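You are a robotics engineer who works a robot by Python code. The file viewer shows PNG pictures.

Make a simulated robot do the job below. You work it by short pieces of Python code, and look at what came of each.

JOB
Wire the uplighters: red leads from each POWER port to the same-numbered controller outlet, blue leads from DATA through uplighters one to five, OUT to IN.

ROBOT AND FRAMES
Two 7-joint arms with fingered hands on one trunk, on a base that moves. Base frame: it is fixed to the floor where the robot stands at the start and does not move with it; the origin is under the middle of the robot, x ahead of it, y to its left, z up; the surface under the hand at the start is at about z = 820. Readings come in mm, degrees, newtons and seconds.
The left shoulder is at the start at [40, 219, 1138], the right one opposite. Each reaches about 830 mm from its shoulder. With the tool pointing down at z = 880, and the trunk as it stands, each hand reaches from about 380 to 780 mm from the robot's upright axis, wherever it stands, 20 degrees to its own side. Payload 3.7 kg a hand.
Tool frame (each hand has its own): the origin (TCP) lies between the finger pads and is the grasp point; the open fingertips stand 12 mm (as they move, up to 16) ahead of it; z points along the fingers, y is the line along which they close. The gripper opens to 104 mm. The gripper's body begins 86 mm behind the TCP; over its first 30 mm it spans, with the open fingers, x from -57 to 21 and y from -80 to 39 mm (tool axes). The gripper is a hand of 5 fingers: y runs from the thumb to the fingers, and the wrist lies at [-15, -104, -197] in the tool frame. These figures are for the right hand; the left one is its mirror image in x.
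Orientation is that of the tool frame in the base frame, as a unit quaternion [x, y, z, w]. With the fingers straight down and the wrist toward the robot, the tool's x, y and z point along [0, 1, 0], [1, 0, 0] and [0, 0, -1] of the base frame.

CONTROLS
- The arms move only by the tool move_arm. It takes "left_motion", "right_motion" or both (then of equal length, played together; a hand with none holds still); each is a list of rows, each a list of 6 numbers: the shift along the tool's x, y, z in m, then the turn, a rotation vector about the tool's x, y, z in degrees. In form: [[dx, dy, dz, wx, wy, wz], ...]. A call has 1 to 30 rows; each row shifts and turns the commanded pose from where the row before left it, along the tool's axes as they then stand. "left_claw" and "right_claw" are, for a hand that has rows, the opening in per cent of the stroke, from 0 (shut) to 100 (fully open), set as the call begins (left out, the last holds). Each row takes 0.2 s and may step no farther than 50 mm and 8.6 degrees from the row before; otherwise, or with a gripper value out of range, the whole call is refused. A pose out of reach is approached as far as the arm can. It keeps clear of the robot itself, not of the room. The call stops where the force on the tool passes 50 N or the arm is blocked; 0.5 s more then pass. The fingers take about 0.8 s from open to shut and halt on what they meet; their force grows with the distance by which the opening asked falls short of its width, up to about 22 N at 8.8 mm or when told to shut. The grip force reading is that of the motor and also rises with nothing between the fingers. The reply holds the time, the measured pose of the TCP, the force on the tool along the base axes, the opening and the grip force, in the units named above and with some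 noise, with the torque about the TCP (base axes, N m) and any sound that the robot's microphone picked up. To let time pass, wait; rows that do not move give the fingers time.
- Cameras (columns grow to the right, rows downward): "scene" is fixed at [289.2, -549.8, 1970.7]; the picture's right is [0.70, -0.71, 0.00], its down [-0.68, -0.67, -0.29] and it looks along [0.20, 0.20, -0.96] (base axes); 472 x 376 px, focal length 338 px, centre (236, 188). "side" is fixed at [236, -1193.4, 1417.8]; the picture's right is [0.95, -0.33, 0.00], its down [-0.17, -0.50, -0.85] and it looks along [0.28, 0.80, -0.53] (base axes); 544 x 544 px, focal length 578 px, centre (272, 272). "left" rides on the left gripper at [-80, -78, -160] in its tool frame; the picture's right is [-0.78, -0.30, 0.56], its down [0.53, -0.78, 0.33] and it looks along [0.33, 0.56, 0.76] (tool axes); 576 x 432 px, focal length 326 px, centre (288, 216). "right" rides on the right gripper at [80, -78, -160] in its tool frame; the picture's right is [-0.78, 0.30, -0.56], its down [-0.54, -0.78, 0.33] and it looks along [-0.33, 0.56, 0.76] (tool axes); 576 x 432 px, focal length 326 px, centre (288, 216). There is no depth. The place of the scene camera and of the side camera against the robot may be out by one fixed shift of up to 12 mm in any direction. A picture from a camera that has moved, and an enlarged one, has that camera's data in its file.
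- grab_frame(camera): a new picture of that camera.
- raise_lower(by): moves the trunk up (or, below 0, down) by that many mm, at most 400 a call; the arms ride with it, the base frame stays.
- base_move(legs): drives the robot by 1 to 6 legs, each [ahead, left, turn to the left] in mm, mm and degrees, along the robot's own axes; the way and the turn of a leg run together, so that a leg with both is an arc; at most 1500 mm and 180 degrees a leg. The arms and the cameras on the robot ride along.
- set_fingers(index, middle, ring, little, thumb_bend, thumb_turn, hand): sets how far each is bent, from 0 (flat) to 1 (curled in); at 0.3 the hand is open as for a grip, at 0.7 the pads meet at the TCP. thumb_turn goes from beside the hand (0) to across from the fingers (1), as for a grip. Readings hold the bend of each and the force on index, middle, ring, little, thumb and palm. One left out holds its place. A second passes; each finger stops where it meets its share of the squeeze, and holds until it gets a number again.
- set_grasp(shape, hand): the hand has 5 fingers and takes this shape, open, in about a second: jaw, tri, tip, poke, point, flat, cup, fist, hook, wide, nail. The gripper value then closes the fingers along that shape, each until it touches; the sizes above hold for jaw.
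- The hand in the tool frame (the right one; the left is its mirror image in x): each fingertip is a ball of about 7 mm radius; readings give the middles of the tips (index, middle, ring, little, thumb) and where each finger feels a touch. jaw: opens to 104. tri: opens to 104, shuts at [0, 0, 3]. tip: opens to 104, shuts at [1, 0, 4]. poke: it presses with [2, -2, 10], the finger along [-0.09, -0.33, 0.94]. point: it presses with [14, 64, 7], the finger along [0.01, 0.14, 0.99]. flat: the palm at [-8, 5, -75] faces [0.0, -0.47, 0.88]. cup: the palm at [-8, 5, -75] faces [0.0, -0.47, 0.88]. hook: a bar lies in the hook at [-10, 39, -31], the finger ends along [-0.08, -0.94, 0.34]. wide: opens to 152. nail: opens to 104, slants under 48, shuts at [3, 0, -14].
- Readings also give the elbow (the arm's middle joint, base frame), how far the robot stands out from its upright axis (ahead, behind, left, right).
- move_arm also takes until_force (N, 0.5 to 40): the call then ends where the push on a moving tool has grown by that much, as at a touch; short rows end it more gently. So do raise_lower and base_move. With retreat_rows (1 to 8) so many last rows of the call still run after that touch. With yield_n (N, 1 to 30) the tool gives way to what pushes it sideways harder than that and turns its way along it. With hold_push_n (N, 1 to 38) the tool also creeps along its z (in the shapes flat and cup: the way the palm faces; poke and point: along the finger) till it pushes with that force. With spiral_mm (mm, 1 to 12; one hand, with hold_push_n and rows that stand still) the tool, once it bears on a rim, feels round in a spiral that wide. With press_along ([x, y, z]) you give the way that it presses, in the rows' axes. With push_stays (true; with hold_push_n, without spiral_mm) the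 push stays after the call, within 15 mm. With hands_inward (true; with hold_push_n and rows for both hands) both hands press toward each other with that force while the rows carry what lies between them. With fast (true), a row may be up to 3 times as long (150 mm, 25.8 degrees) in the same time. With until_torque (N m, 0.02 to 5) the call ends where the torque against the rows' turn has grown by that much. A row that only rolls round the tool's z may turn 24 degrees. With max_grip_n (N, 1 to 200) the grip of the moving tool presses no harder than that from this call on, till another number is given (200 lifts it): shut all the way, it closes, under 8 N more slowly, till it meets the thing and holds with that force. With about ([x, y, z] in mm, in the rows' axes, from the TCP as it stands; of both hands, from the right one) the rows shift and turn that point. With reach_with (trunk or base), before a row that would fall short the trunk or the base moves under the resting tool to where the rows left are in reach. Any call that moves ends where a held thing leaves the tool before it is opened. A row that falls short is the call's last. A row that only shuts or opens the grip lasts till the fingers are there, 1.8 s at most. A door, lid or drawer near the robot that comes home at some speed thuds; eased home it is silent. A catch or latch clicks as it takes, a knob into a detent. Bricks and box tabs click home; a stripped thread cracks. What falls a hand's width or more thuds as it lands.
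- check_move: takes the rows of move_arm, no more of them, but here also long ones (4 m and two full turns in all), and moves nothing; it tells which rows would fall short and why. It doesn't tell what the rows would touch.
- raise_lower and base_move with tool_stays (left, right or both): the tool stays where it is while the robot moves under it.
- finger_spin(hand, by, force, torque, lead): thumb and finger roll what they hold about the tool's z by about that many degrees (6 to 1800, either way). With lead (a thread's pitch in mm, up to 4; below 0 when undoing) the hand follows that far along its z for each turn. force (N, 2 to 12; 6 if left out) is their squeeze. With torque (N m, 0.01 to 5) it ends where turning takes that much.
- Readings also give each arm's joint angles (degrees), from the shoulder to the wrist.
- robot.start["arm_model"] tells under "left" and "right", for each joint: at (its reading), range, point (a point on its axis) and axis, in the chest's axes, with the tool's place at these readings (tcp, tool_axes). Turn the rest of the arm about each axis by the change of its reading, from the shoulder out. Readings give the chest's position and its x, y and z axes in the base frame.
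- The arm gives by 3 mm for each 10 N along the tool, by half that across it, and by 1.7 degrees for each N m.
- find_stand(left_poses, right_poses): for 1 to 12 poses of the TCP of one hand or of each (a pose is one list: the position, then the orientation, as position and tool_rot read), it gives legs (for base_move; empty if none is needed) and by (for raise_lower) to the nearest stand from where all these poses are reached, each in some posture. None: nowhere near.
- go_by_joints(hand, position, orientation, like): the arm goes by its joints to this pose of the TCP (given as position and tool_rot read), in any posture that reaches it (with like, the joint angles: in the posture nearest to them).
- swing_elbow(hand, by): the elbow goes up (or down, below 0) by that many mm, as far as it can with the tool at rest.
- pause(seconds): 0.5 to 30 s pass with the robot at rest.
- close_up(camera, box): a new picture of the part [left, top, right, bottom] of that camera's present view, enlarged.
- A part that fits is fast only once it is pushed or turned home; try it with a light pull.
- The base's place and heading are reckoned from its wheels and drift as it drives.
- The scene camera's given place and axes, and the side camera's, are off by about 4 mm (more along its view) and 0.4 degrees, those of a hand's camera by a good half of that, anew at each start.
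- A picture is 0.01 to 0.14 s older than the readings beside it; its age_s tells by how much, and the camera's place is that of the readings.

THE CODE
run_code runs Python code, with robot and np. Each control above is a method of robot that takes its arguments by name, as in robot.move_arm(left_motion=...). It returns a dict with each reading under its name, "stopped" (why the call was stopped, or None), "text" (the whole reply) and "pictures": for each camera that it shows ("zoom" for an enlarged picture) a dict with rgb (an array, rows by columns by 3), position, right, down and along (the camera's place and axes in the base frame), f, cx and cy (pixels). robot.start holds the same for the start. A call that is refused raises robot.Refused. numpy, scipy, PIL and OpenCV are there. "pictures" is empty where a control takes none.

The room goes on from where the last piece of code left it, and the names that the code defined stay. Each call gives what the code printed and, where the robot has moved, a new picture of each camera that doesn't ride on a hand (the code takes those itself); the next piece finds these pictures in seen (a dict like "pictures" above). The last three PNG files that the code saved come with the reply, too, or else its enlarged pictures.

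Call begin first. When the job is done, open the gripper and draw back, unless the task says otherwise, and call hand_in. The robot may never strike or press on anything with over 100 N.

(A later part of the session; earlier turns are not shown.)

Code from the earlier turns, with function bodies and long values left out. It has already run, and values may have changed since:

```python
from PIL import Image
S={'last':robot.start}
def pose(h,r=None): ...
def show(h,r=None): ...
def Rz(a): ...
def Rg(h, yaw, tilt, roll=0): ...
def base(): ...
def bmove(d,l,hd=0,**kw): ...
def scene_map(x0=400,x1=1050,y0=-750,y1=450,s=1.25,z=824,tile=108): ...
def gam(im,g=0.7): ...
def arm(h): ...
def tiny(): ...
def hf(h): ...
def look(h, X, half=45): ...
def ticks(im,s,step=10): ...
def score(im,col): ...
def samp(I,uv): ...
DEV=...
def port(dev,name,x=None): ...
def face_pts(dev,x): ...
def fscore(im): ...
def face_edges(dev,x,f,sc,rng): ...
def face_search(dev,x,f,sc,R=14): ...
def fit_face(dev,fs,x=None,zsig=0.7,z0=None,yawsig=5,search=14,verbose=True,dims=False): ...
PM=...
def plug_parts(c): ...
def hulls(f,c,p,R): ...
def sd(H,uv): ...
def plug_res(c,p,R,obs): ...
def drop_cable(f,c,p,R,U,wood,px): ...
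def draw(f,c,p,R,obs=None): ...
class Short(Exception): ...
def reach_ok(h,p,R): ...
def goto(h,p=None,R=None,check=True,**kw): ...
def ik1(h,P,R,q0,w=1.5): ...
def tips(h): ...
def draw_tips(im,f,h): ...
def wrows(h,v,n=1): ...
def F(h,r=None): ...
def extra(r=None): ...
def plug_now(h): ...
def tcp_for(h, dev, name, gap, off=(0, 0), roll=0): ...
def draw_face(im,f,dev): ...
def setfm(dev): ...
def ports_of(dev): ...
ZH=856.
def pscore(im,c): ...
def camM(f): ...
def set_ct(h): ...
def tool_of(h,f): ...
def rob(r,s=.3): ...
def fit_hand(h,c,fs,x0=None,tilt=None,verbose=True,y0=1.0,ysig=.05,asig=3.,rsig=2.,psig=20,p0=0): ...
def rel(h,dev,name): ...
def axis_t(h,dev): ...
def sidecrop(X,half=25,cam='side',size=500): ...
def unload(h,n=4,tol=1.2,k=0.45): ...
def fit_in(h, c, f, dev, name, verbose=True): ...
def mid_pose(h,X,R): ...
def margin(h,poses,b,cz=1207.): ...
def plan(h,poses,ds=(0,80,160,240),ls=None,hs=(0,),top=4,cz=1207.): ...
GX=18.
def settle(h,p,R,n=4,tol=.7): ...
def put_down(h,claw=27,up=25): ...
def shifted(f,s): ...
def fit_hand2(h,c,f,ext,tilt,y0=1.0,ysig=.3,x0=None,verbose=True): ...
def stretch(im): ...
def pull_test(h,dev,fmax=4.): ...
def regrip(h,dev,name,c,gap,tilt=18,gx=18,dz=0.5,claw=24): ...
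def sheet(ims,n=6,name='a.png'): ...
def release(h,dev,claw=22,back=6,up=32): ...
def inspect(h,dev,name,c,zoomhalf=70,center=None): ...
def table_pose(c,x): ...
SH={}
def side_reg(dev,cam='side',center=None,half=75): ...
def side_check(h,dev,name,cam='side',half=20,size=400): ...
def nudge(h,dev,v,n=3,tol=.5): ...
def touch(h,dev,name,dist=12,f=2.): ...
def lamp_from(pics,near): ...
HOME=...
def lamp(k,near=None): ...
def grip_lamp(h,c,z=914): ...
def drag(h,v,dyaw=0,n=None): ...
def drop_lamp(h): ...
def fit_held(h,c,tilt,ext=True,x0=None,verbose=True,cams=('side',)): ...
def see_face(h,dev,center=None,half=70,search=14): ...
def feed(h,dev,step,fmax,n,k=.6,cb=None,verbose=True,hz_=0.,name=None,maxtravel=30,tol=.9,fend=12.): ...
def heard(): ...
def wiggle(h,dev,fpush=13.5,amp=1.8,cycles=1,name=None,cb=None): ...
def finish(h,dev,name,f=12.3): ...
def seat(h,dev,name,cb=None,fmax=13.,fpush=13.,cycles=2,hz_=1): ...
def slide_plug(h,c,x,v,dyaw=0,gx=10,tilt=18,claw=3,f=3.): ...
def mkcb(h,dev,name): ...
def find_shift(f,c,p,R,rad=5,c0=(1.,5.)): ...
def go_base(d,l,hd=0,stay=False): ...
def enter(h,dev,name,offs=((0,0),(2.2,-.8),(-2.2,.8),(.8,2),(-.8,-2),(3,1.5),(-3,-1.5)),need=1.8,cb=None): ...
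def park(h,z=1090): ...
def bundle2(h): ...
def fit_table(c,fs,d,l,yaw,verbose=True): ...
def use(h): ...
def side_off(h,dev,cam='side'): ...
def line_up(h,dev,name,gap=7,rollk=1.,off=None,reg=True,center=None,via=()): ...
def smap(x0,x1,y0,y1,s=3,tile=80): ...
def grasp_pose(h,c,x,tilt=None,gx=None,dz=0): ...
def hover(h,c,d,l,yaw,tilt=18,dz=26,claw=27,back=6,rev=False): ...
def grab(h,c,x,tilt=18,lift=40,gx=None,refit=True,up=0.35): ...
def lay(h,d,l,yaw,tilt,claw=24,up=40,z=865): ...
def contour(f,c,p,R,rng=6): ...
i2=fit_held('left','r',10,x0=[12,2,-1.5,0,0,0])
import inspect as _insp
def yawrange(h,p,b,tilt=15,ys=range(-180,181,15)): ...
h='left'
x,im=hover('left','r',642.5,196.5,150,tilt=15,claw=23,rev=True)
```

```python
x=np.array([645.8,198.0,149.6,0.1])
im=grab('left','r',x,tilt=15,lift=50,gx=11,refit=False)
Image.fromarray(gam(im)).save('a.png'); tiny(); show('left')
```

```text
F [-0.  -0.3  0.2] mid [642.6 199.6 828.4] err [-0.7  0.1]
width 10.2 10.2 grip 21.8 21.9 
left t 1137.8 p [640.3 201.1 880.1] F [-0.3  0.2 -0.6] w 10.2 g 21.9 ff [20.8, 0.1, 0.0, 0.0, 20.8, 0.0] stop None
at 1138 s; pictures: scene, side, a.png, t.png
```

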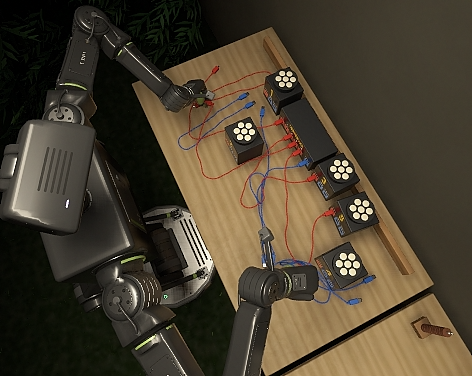

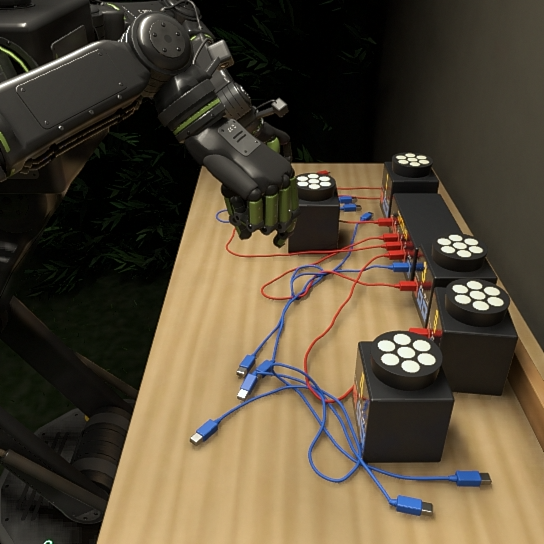

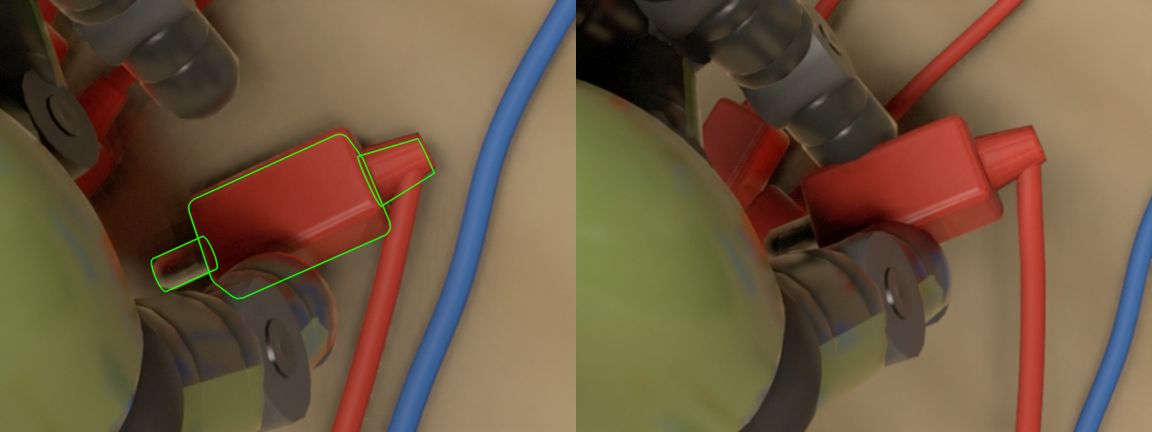

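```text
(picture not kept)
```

```python
h='left'
R=pose(h)[1]
goto(h,[580,230,900],R,step=12,until_force=4)
i1=look(h,pose(h)[0],60)['rgb']
goto(h,[490,225,900],Rg(h,-25,15),step=12,until_force=4)
i2=look(h,pose(h)[0],60)['rgb']
Image.fromarray(gam(np.hstack([i1,i2]))).save('a.png'); tiny(); show('left')
Image.fromarray(gam(smap(430,800,-120,440,s=1.5,tile=108))).save('m.png')
```

```text
goto short left [ 3.2 -0.7  1.2] 0.2 []
Traceback (most recent call last):
  File "code126", line 5, in <module>
    goto(h,[490,225,900],Rg(h,-25,15),step=12,until_force=4)
    ~~~~^^^^^^^^^^^^^^^^^^^^^^^^^^^^^^^^^^^^^^^^^^^^^^^^^^^^
  File "code20", line 18, in goto
    if not ok: raise Short(t[:700])
               ^^^^^^^^^^^^^^^^^^^^
Short: left hand would fall short: row 2, 3 (row 2: joint 4 at its end (1 is at the shoulder); short by 16.0 mm and 1.0 degrees; the last pose is in reach with the trunk moved by -300.0 mm; with reach_with the robot looks for a place from which the rows are in reach)
left fingertips at the last pose, as now bent (base frame): [[545.0, 59.0, 897.0], [518.0, 67.0, 956.0], [503.0, 77.0, 957.0], [493.0, 85.0, 959.0], [527.0, 43.0, 899.0]]
at 1141 s; pictures: scene, side, 2471_zoom.png
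```

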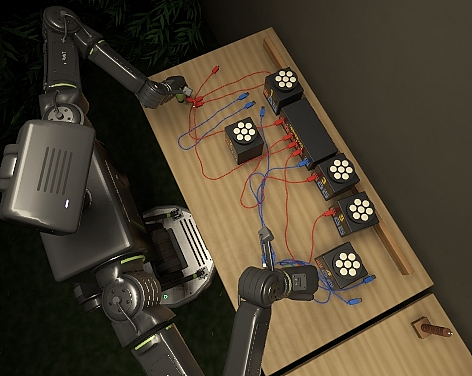

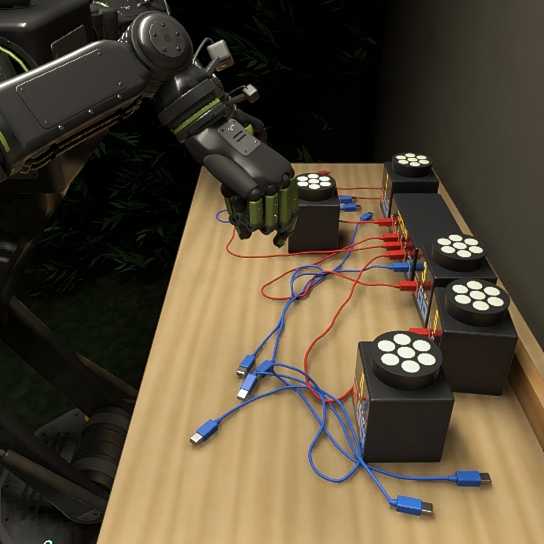

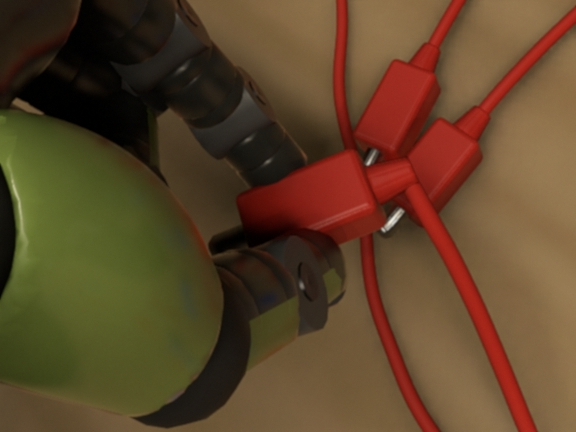

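```python
bmove(121,-126,0)
i2=look(h,pose(h)[0],60)['rgb']
Image.fromarray(gam(np.hstack([i1,i2]))).save('a.png'); tiny(); show('left')
Image.fromarray(gam(smap(400,800,-120,440,s=1.5,tile=108))).save('m.png')
```

```text
base [ 118.6 -122.7   -0.2] None
left t 1142.6 p [491.7 230.9 901.9] F [-0.3 -0.7  0.4] w 10.2 g 22.0 ff [20.7, 0.0, 0.1, 0.0, 20.6, 0.0] stop None
at 1143 s; pictures: scene, side, a.png, t.png, m.png
```

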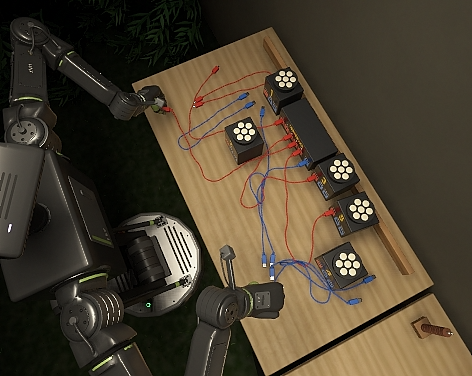

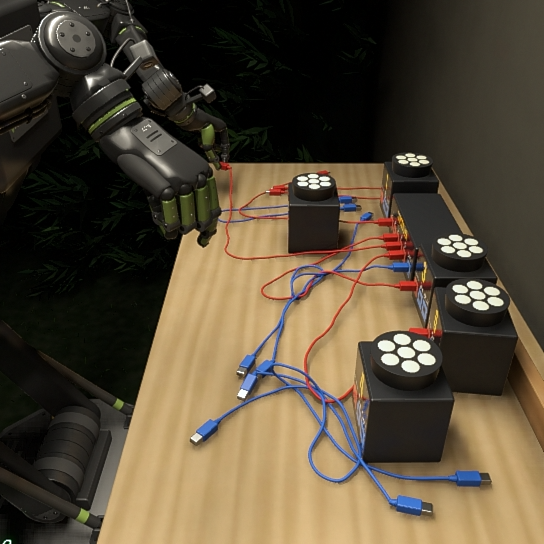

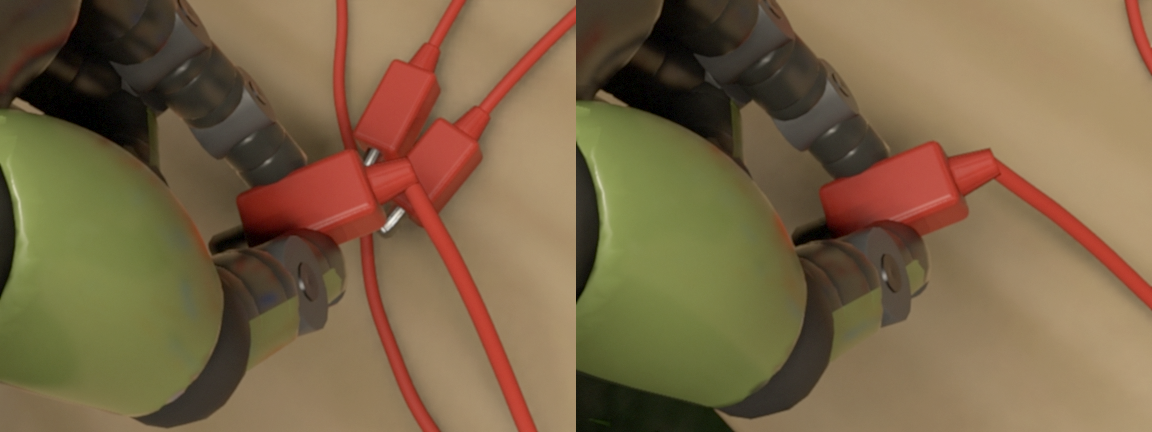

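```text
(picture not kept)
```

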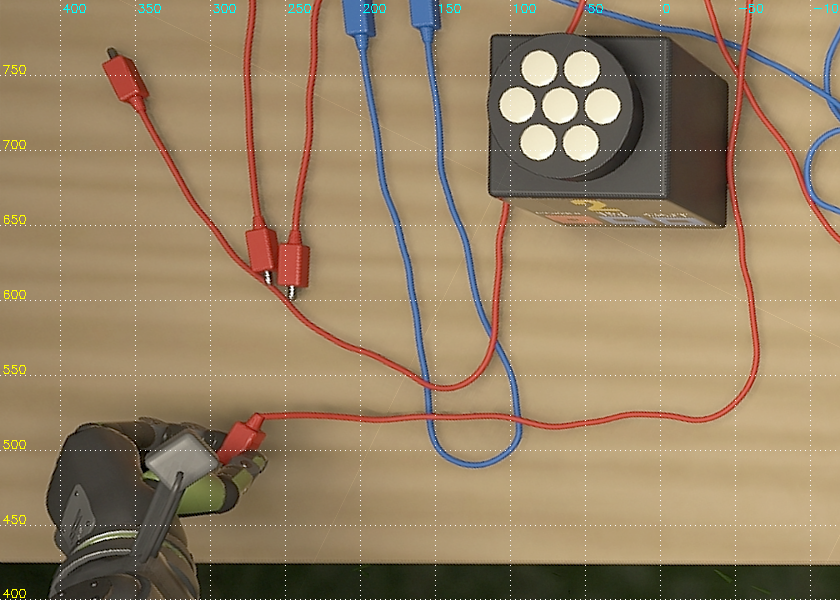

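```python
b=base()
goto('right',[b[0]+330,b[1]-470,1090],Rg('right',40,5))
h='left'
for p,y in [([500,170,935],10),([505,80,940],50),([510,-20,940],85),([515,-120,930],115),([520,-220,905],140),([530,-280,880],150)]:
    r=goto(h,p,Rg(h,y,15),step=15,astep=6,until_force=4)
    if r['stopped']: break
show(h); arm(h)
Image.fromarray(gam(scene_map())).save('m.png'); tiny()
```

```text
left t 1169.5 p [ 529.1 -280.4  879.7] F [-0.4 -0.   0.4] w 9.5 g 22.3 ff [20.1, 0.0, 0.1, 0.1, 20.1, 0.0] stop None
left q [ 76.  -11.9 -94.   42.6 -58.2  77.  112.4] elbow [ 458.7    6.5 1125.8] chest [ 123.5 -129.5 1200.2]
at 1170 s; pictures: scene, side, m.png, t.png
```

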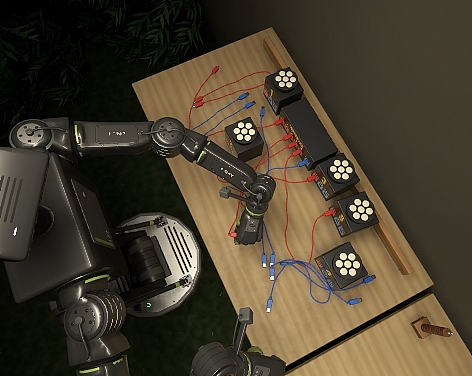

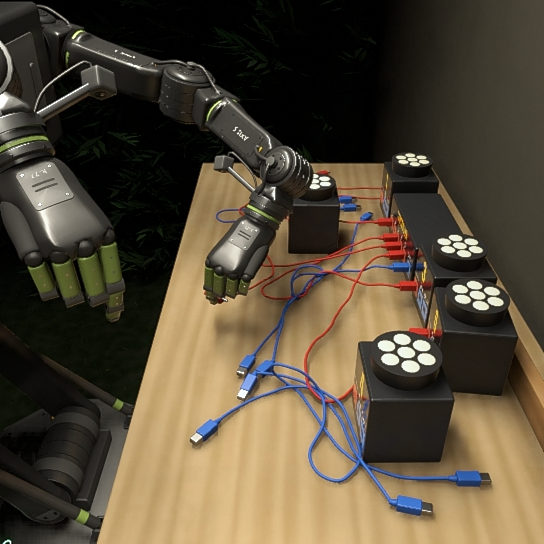

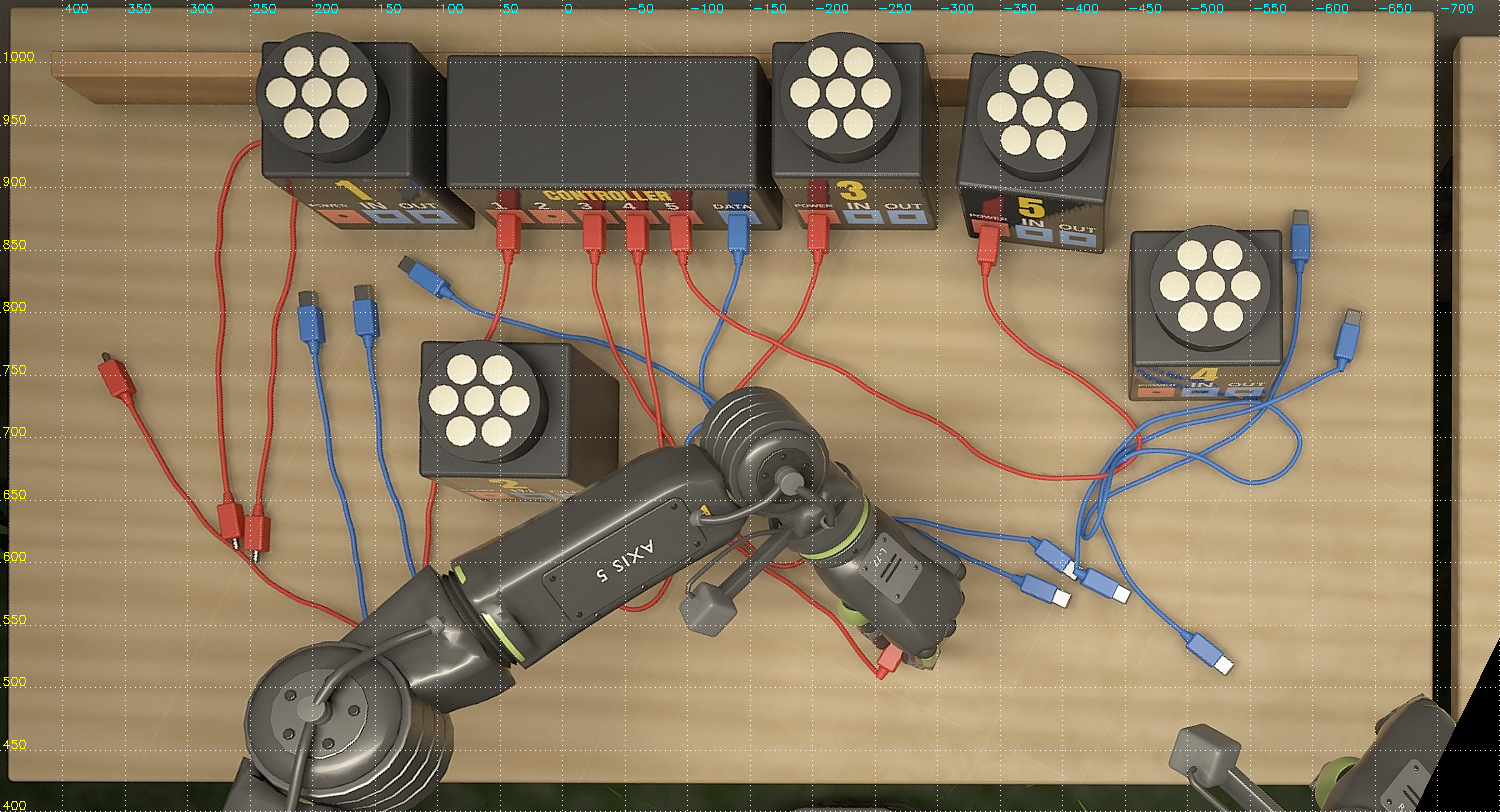

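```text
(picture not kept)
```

```python
lay('left',525,-290,125,15,claw=24,up=50,z=860)
goto('left',[520,-150,1020],Rg('left',100,15))
goto('left',[480,150,1060],Rg('left',60,10))
goto('left',[450,330,1060],Rg('left',60,10))
Image.fromarray(gam(scene_map())).save('m.png'); tiny()
```

```text
Traceback (most recent call last):
  File "code129", line 1, in <module>
    lay('left',525,-290,125,15,claw=24,up=50,z=860)
    ~~~^^^^^^^^^^^^^^^^^^^^^^^^^^^^^^^^^^^^^^^^^^^^
  File "code106", line 39, in lay
    R=Rg(h,yaw,tilt); p=np.array([d,l,z]); goto(h,[d,l,max(z,pose(h)[0][2])],R); goto(h,p,R); put_down(h,claw,up)
                                           ~~~~^^^^^^^^^^^^^^^^^^^^^^^^^^^^^^^^
  File "code20", line 18, in goto
    if not ok: raise Short(t[:700])
               ^^^^^^^^^^^^^^^^^^^^
Short: left hand would fall short: row 3, 4 (row 3: joint 2 at its end (1 is at the shoulder); short by 3.0 mm and 6.0 degrees; no clear posture reaches the last pose from here; it does with the base 100.0 mm ahead and 0.0 to the left; it does with the tool turned by [-15.0, -26.0, -5.0] degrees about the base axes; with reach_with the robot looks for a place from which the rows are in reach)
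left fingertips at the last pose, as now bent (base frame): [[390.0, -447.0, 877.0], [409.0, -467.0, 935.0], [417.0, -484.0, 937.0], [422.0, -496.0, 938.0], [413.0, -441.0, 877.0]]
at 1170 s; pictures: scene, side
```

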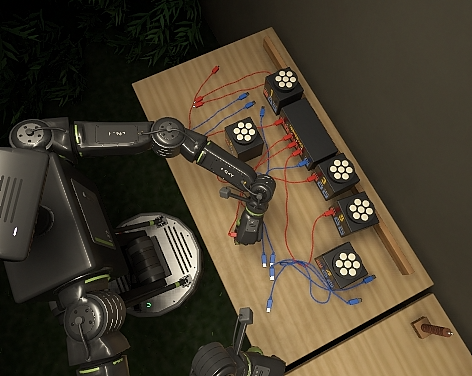

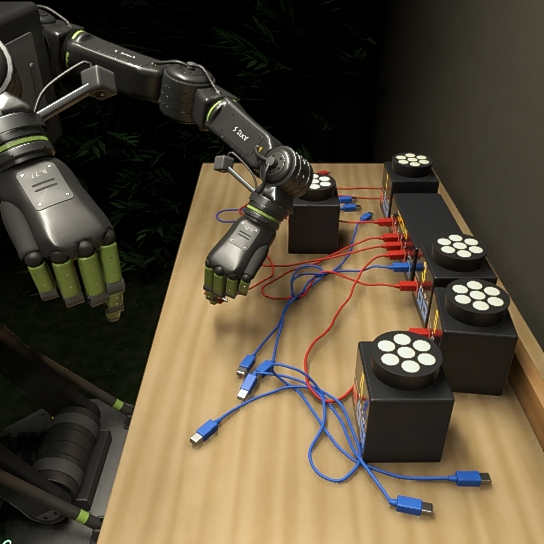

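```python
lay('left',530,-275,148,15,claw=24,up=50,z=860)
goto('left',[520,-150,1020],Rg('left',120,15))
goto('left',[500,150,1060],Rg('left',80,10))
goto('left',[450,380,1060],Rg('left',80,10))
Image.fromarray(gam(scene_map())).save('m.png'); tiny()
```

```text
goto short left [2.  2.3 0.6] 0.5 []
Traceback (most recent call last):
  File "code130", line 4, in <module>
    goto('left',[450,380,1060],Rg('left',80,10))
    ~~~~^^^^^^^^^^^^^^^^^^^^^^^^^^^^^^^^^^^^^^^^
  File "code20", line 18, in goto
    if not ok: raise Short(t[:700])
               ^^^^^^^^^^^^^^^^^^^^
Short: left hand would fall short: row 6 (row 6: joint 3, 6 at its end (1 is at the shoulder); short by 30.0 mm and 0.0 degrees; another posture of the arm reaches the last pose; with reach_with the robot looks for a place from which the rows are in reach)
left fingertips at the last pose, as now bent (base frame): [[533.0, 223.0, 1057.0], [546.0, 196.0, 1105.0], [540.0, 179.0, 1110.0], [535.0, 168.0, 1115.0], [569.0, 203.0, 1057.0]]
at 1183 s; pictures: scene, side
```

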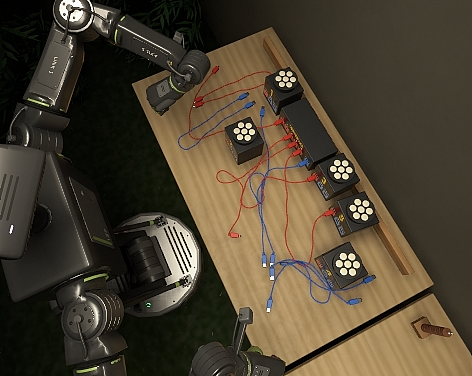

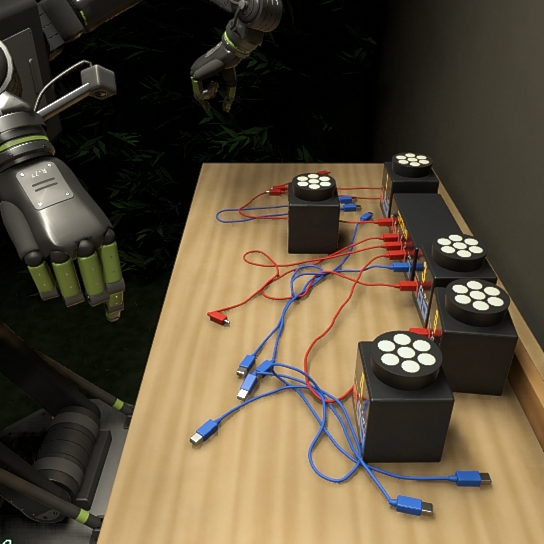

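```python
goto('left',[560,200,1000],Rg('left',10,15))
x,im=hover('left','r',623.5-3.5,244-7.5,181,tilt=15,claw=23,rev=True,dz=34)
Image.fromarray(gam(im)).save('a.png'); tiny(); arm('left'); print(S['last']["left joints allow a turn about the tool's z of"])
```

```text
plug r [620.9, 249.7, 190.8, 0.0] n 136 mad 0.31
left q [  92.9   48.7 -124.1  101.2 -126.    84.8  -19.8] elbow [ 383.5  318.8 1211.5] chest [ 124.4 -126.4 1205.9]
[50.0, -220.0]
at 1193 s; pictures: scene, side, a.png, t.png
```

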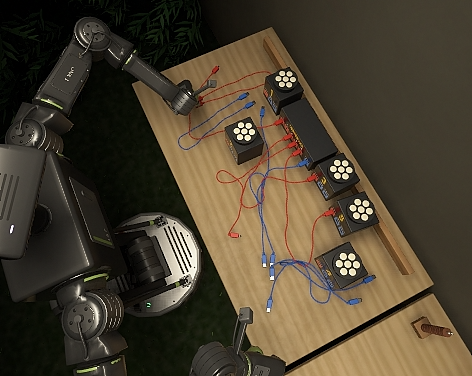

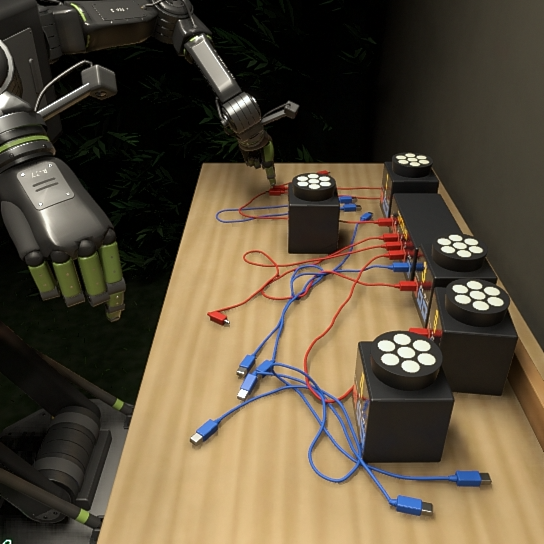

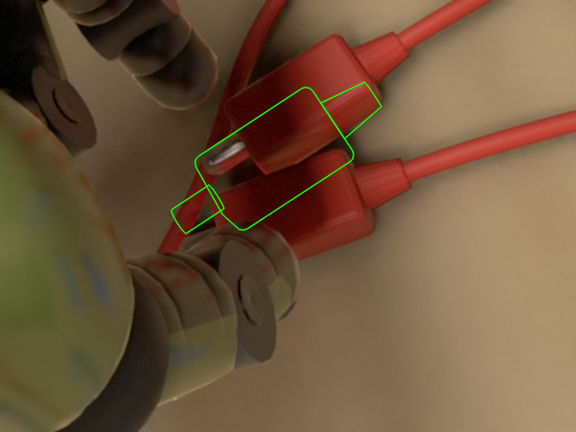

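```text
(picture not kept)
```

```python
def backp(f,u,v,z):
    d=np.array(f['along'])+np.array(f['right'])*(u-f['cx'])/f['f']+np.array(f['down'])*(v-f['cy'])/f['f']; o=np.array(f['position']); return o+d*(z-o[2])/d[2]
f=look('left',[620,236.5,830],55)
print(backp(f,408,173,826.6),backp(f,365,186,826.6),backp(f,402,42,826.6),backp(f,210,165,826.6))
print(PM)
t2=backp(f,408,173,826.6); t1=backp(f,402,42,826.6); n1=backp(f,210,165,826.6)
y1=np.degrees(np.arctan2(*(n1-t1)[1::-1])); print(y1,np.linalg.norm(n1-t1))
xB1=np.r_[(t1+Rz(y1)[:,0]*26)[:2],y1,0]; xB2=np.r_[(t2+Rz(179)[:,0]*26)[:2],179,0]
g=dict(f); g['rgb']=draw(f,'r',*table_pose('r',xB1)); im=draw(g,'r',*table_pose('r',xB2))
Image.fromarray(gam(im)).save('a.png'); print(xB1,xB2)
```

```text
[644.2 236.6 826.6] [635.6 237.5 826.6] [653.6 262.1 826.6] [608.  254.  826.6]
{'b': {'L': 28.105, 'W': 14.5124, 'H': 12.3662, 'r': 1.6, 'cl': 9.6, 'c0': 4.2, 'c1': 2.9, 'nl': 12.0, 'nw': 12.0, 'nh': 8.0}, 'r': {'L': 27.9006, 'W': 14.5124, 'H': 12.3662, 'r': 1.6, 'cl': 9.6, 'c0': 4.2, 'c1': 2.9, 'nl': 9.0, 'nw': 5.5, 'nh': 5.5}}
-169.8760126085838 46.309323425237466
[ 628.   257.6 -169.9    0. ] [618.2 237.  179.    0. ]
at 1193 s; pictures: a.png
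```

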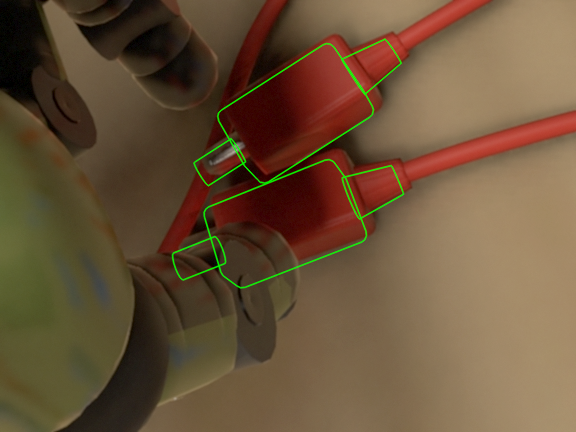

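```python
S['rev']=False
slide_plug('left','r',np.array([620.7,236.8,-1.]),[-8,-38],gx=18,tilt=15,claw=3,f=3.)
goto('left',[600,205,870],Rg('left',0,15),claw=23)
Image.fromarray(gam(look('left',[615,215,828],70)['rgb'])).save('a.png'); tiny()
```

```text
on top [615.5 238.3 841.5] [ 0.  -0.   0.8]
[0.5 1.3 3.8] []
at 1204 s; pictures: scene, side, a.png, t.png
```

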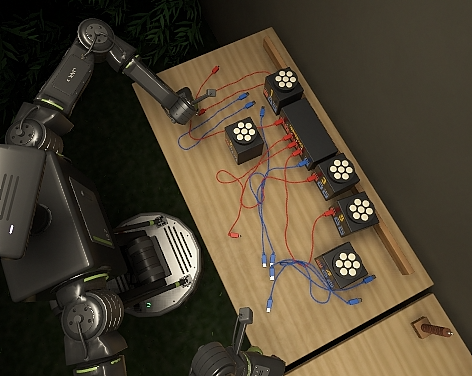

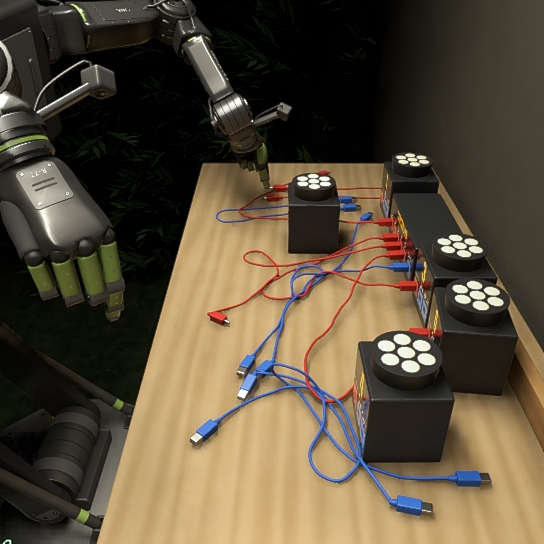

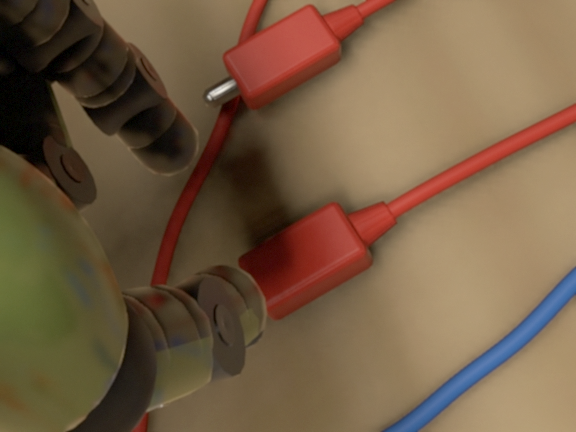

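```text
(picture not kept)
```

```python
f=look('left',[615,215,828],70)
x2,_=fit_table('r',[f],612,199,183); x1,_=fit_table('r',[f],630.5,258,190)
h='left'
print(yawrange(h,[612,199,830],base(),ys=range(90,150,15)))
goto(h,[610,200,900],Rg(h,90,15))
ok,t=reach_ok(h,np.array([612,199,832.]),Rg(h,x2[2]%360 if x2[2]%360<179 else 179,15)); print(ok,t[:300])
goto(h,[610,200,900],Rg(h,150,15)); arm(h); print(S['last']["left joints allow a turn about the tool's z of"])
x,im=hover(h,'r',x2[0],x2[1],x2[2],tilt=15,claw=24)
Image.fromarray(gam(im)).save('a.png'); tiny(); arm(h); print(S['last']["left joints allow a turn about the tool's z of"])
```

```text
plug r [615.2, 203.6, 186.8, 0.0] n 170 mad 0.17
plug r [629.8, 256.9, 185.2, 0.0] n 150 mad 0.07
90:12 105:9
True every row is in reach
left fingertips at the last pose, as now bent (base frame): [[636.0, -29.0, 829.0], [664.0, -16.0, 876.0], [682.0, -19.0, 879.0], [695.0, -22.0, 883.0], [649.0, 6.0, 830.0]]
left q [ 80.3  33.7 -98.3  36.3 -56.6 104.4  67.7] elbow [ 432.1  254.8 1158.2] chest [ 124.2 -125.9 1207.4]
[20.0, -80.0]
plug r [616.6, 201.8, 185.5, 0.0] n 144 mad 0.27
left q [ 75.1  42.5 -97.2  41.8 -45.7  82.7  91.5] elbow [ 402.9  293.  1144.5] chest [ 124.2 -125.8 1207.1]
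[10.0, -50.0]
at 1214 s; pictures: scene, side, a.png, t.png
```

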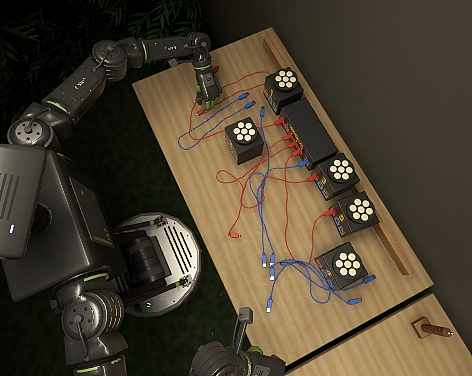

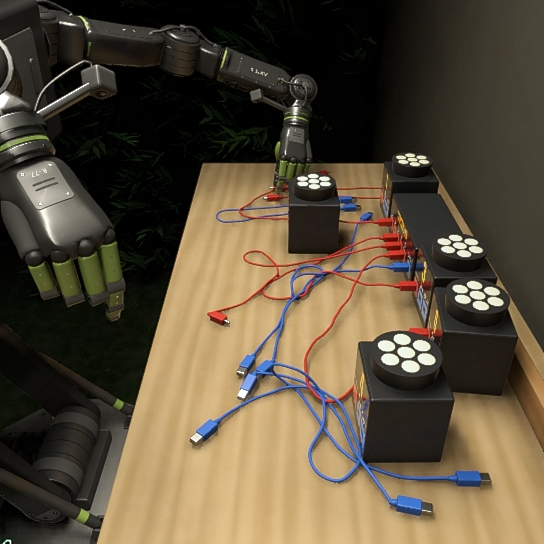

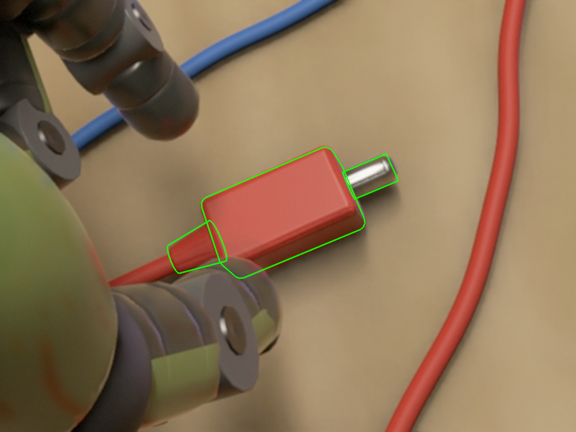

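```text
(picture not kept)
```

```python
print(GX)
i0=grab(h,'r',x,tilt=15,lift=60)
for p,y in [([550,200,900],150),([510,170,910],110),([500,130,910],70),([510,80,900],30),([535,60,885],5)]:
    r=goto(h,p,Rg(h,y,15),step=15,astep=6,until_force=4)
    if r['stopped']: break
show(h)
DEV['2']=np.array([646,1.5,856,0.])
g=look(h,DEV['2'][:3],80)
Image.fromarray(gam(i0)).save('a.png')
Image.fromarray(gam(draw_face(g['rgb'].copy(),g,'2'))).save('b.png')
Image.fromarray(gam(smap(430,1000,-120,440,s=1.5,tile=108))).save('m.png')
```

```text
18.0
plug r [616.4, 200.0, 186.5, 0.1] n 137 mad 0.19
F [ 0.   0.2 -0.1] mid [621.  200.9 829.4] err [0.6 0.4]
width 9.8 9.8 grip 22.0 22.1 
left t 1239.0 p [533.7  60.9 885.1] F [ 0.4  0.6 -0.9] w 9.8 g 21.7 ff [20.9, 0.1, 0.1, 0.0, 20.8, 0.1] stop None
at 1239 s; pictures: scene, side, a.png, b.png, m.png
```

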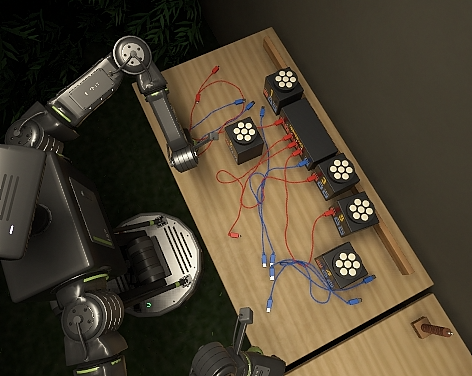

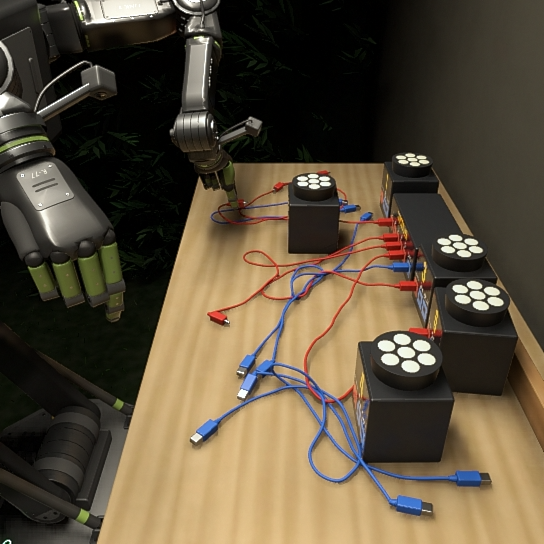

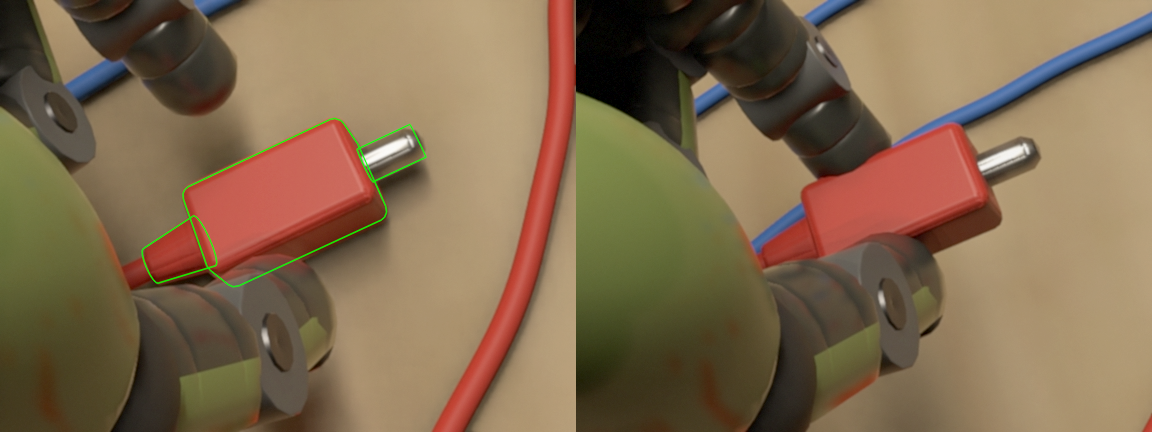

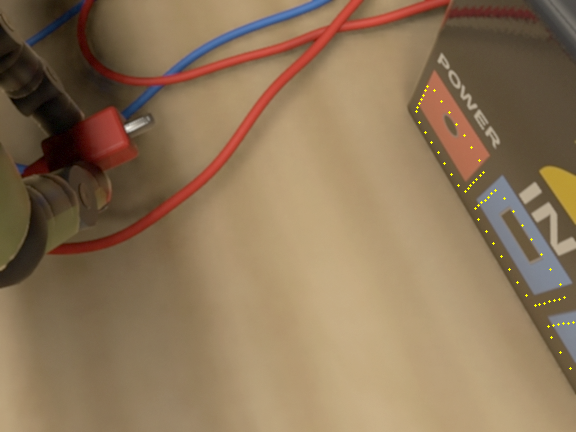

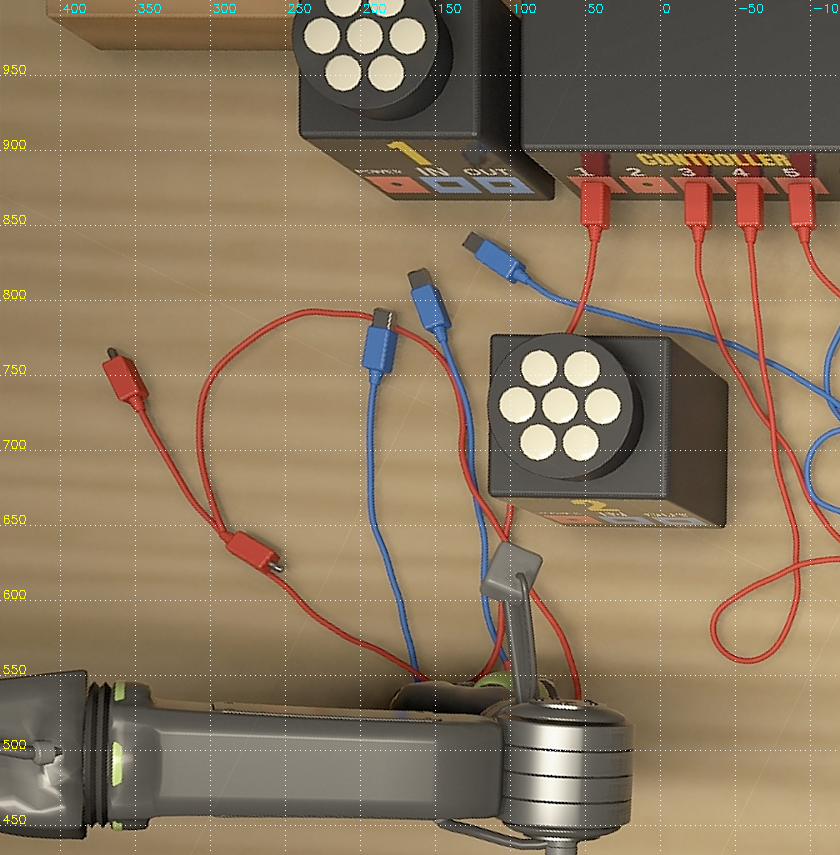

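```python
goto(h,[530,30,872],Rg(h,0,15),step=10,until_force=4)
i2=see_face(h,'2',half=75); print(DEV['2'])
i1=fit_held(h,'r',15)
Image.fromarray(gam(i1)).save('a.png'); Image.fromarray(gam(i2)).save('b.png')
Image.fromarray(gam(look('side',[600,20,880],100)['rgb'])).save('c.png'); print(SH)
```

```text
face 2 [645.65, 4.29, 858.54, -0.88] n 76 mad 0.16
[645.7   4.3 858.5  -0.9]
held [21.5, 2.3, -1.5, -6.4, 7.4, 0.1, 5.2, 6.1] n 278 mad 0.28
{'side': array([2.9, 3.4])}
at 1241 s; pictures: scene, side, a.png, b.png, c.png
```

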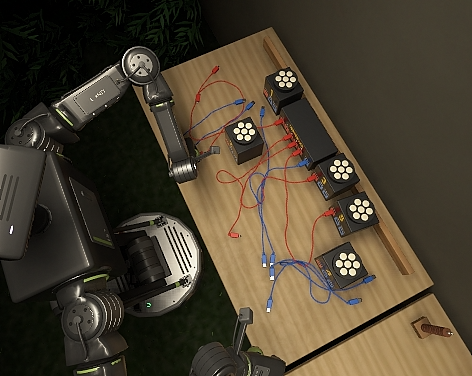

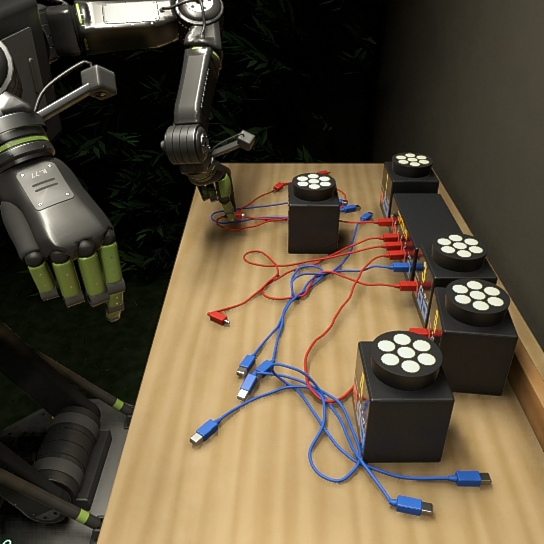

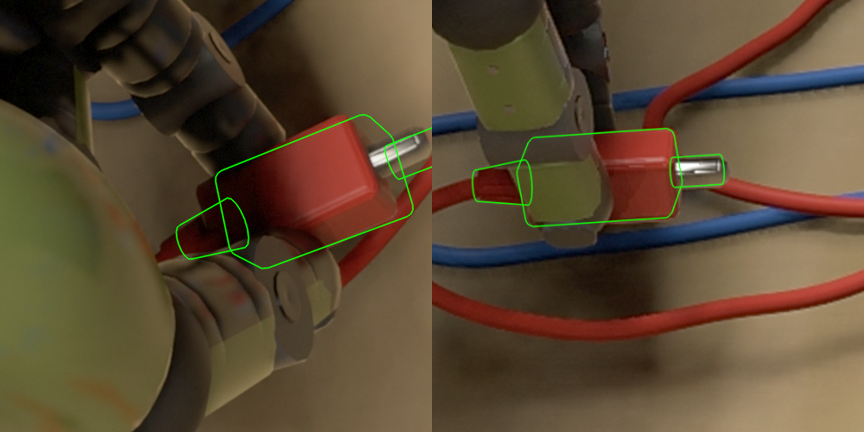

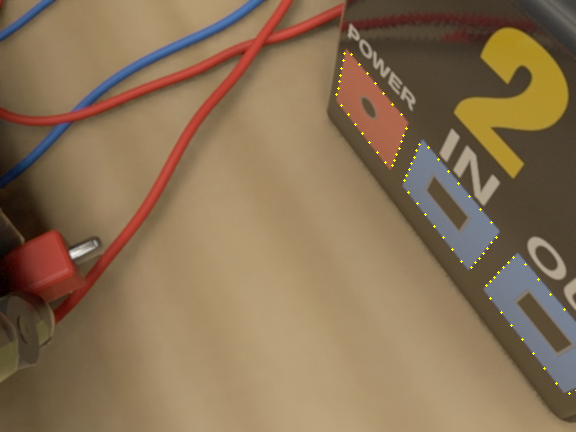

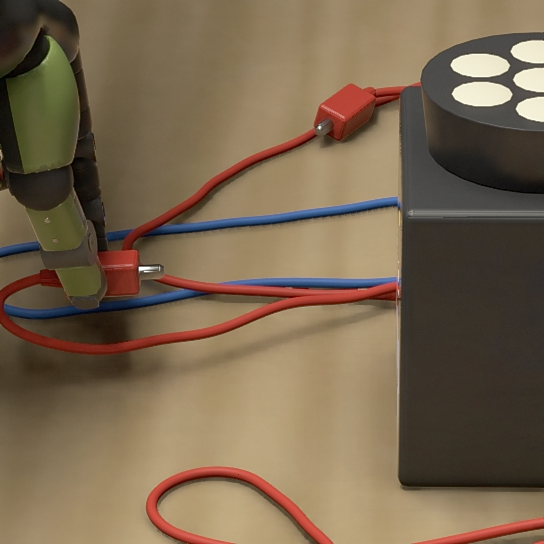

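```python
gA=look(h,DEV['2'][:3],75)
goto(h,[565,-15,866],Rg(h,0,15),step=10,until_force=4)
gB=look(h,DEV['2'][:3]+[0,15,0],65)
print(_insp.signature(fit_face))
DEV['2']=fit_face('2',[gA,gB],zsig=1,z0=ZH,search=6); print(ZH)
i1=fit_held(h,'r',15)
Image.fromarray(gam(i1)).save('a.png'); Image.fromarray(gam(np.hstack([draw_face(g['rgb'].copy(),g,'2') for g in (gA,gB)]))).save('b.png'); tiny()
```

```text
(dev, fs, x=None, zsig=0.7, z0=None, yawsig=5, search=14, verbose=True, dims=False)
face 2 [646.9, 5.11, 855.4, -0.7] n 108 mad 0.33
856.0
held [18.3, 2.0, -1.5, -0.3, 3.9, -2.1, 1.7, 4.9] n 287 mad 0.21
at 1244 s; pictures: scene, side, a.png, b.png, t.png
```

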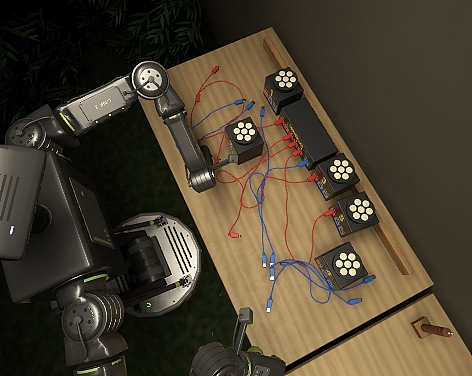

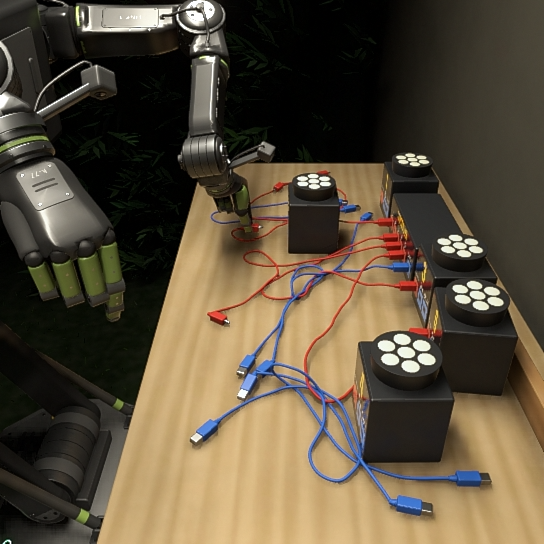

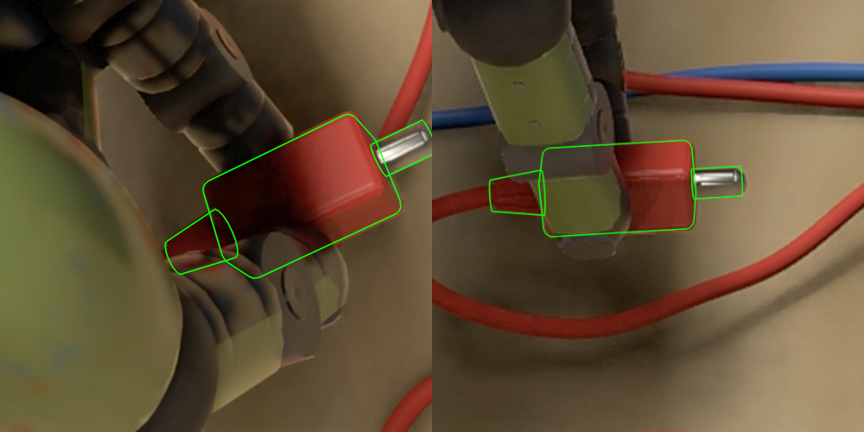

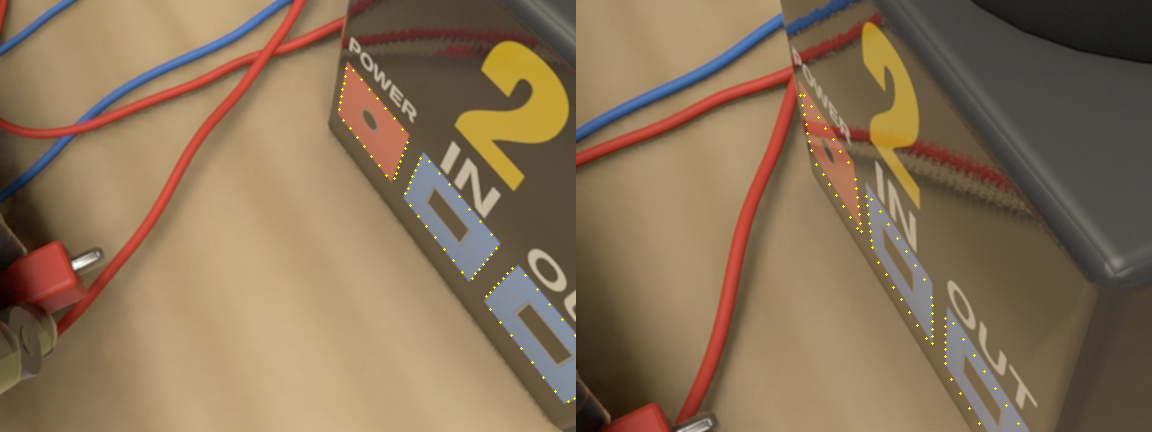

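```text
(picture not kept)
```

```python
im=line_up(h,'2','P',reg=False,off=(0,-0.5),via=([-25,0,6],))
L2a=lamp('2') if '2' in HOME else lamp(2); print(L2a)
ims=[]; cb=mkcb(h,'2','P'); cb()
ok=enter(h,'2','P',offs=((0,0),(2.2,-.5),(-2.2,.5),(0,2),(0,-2)),need=1.2,cb=cb); print(ok)
sheet(ims,6); tiny()
```

```text
settle [-0.3 -0.4 -0.1] rel [-7.3 -0.4 -0.8] F [0.4 0.1 0.4]
None
try (0, 0) end [ 0.2  2.5 -0.5 -4.2  0.6  0.4] max 0.2
try (2.2, -0.5) end [ 1.2  2.  -0.6 -4.6  0.9  0.8] max 1.2
try (-2.2, 0.5) end [-1.5 -2.6  0.2 -3.9  0.7  0.1] max -1.5
try (0, 2) end [-1.6 -1.2  1.5 -3.7 -0.5  0.4] max -1.5
try (0, -2) end [ 0.1  0.6 -2.4 -3.8  1.2  0.9] max 0.1
False
at 1290 s; pictures: scene, side, a.png, t.png
```

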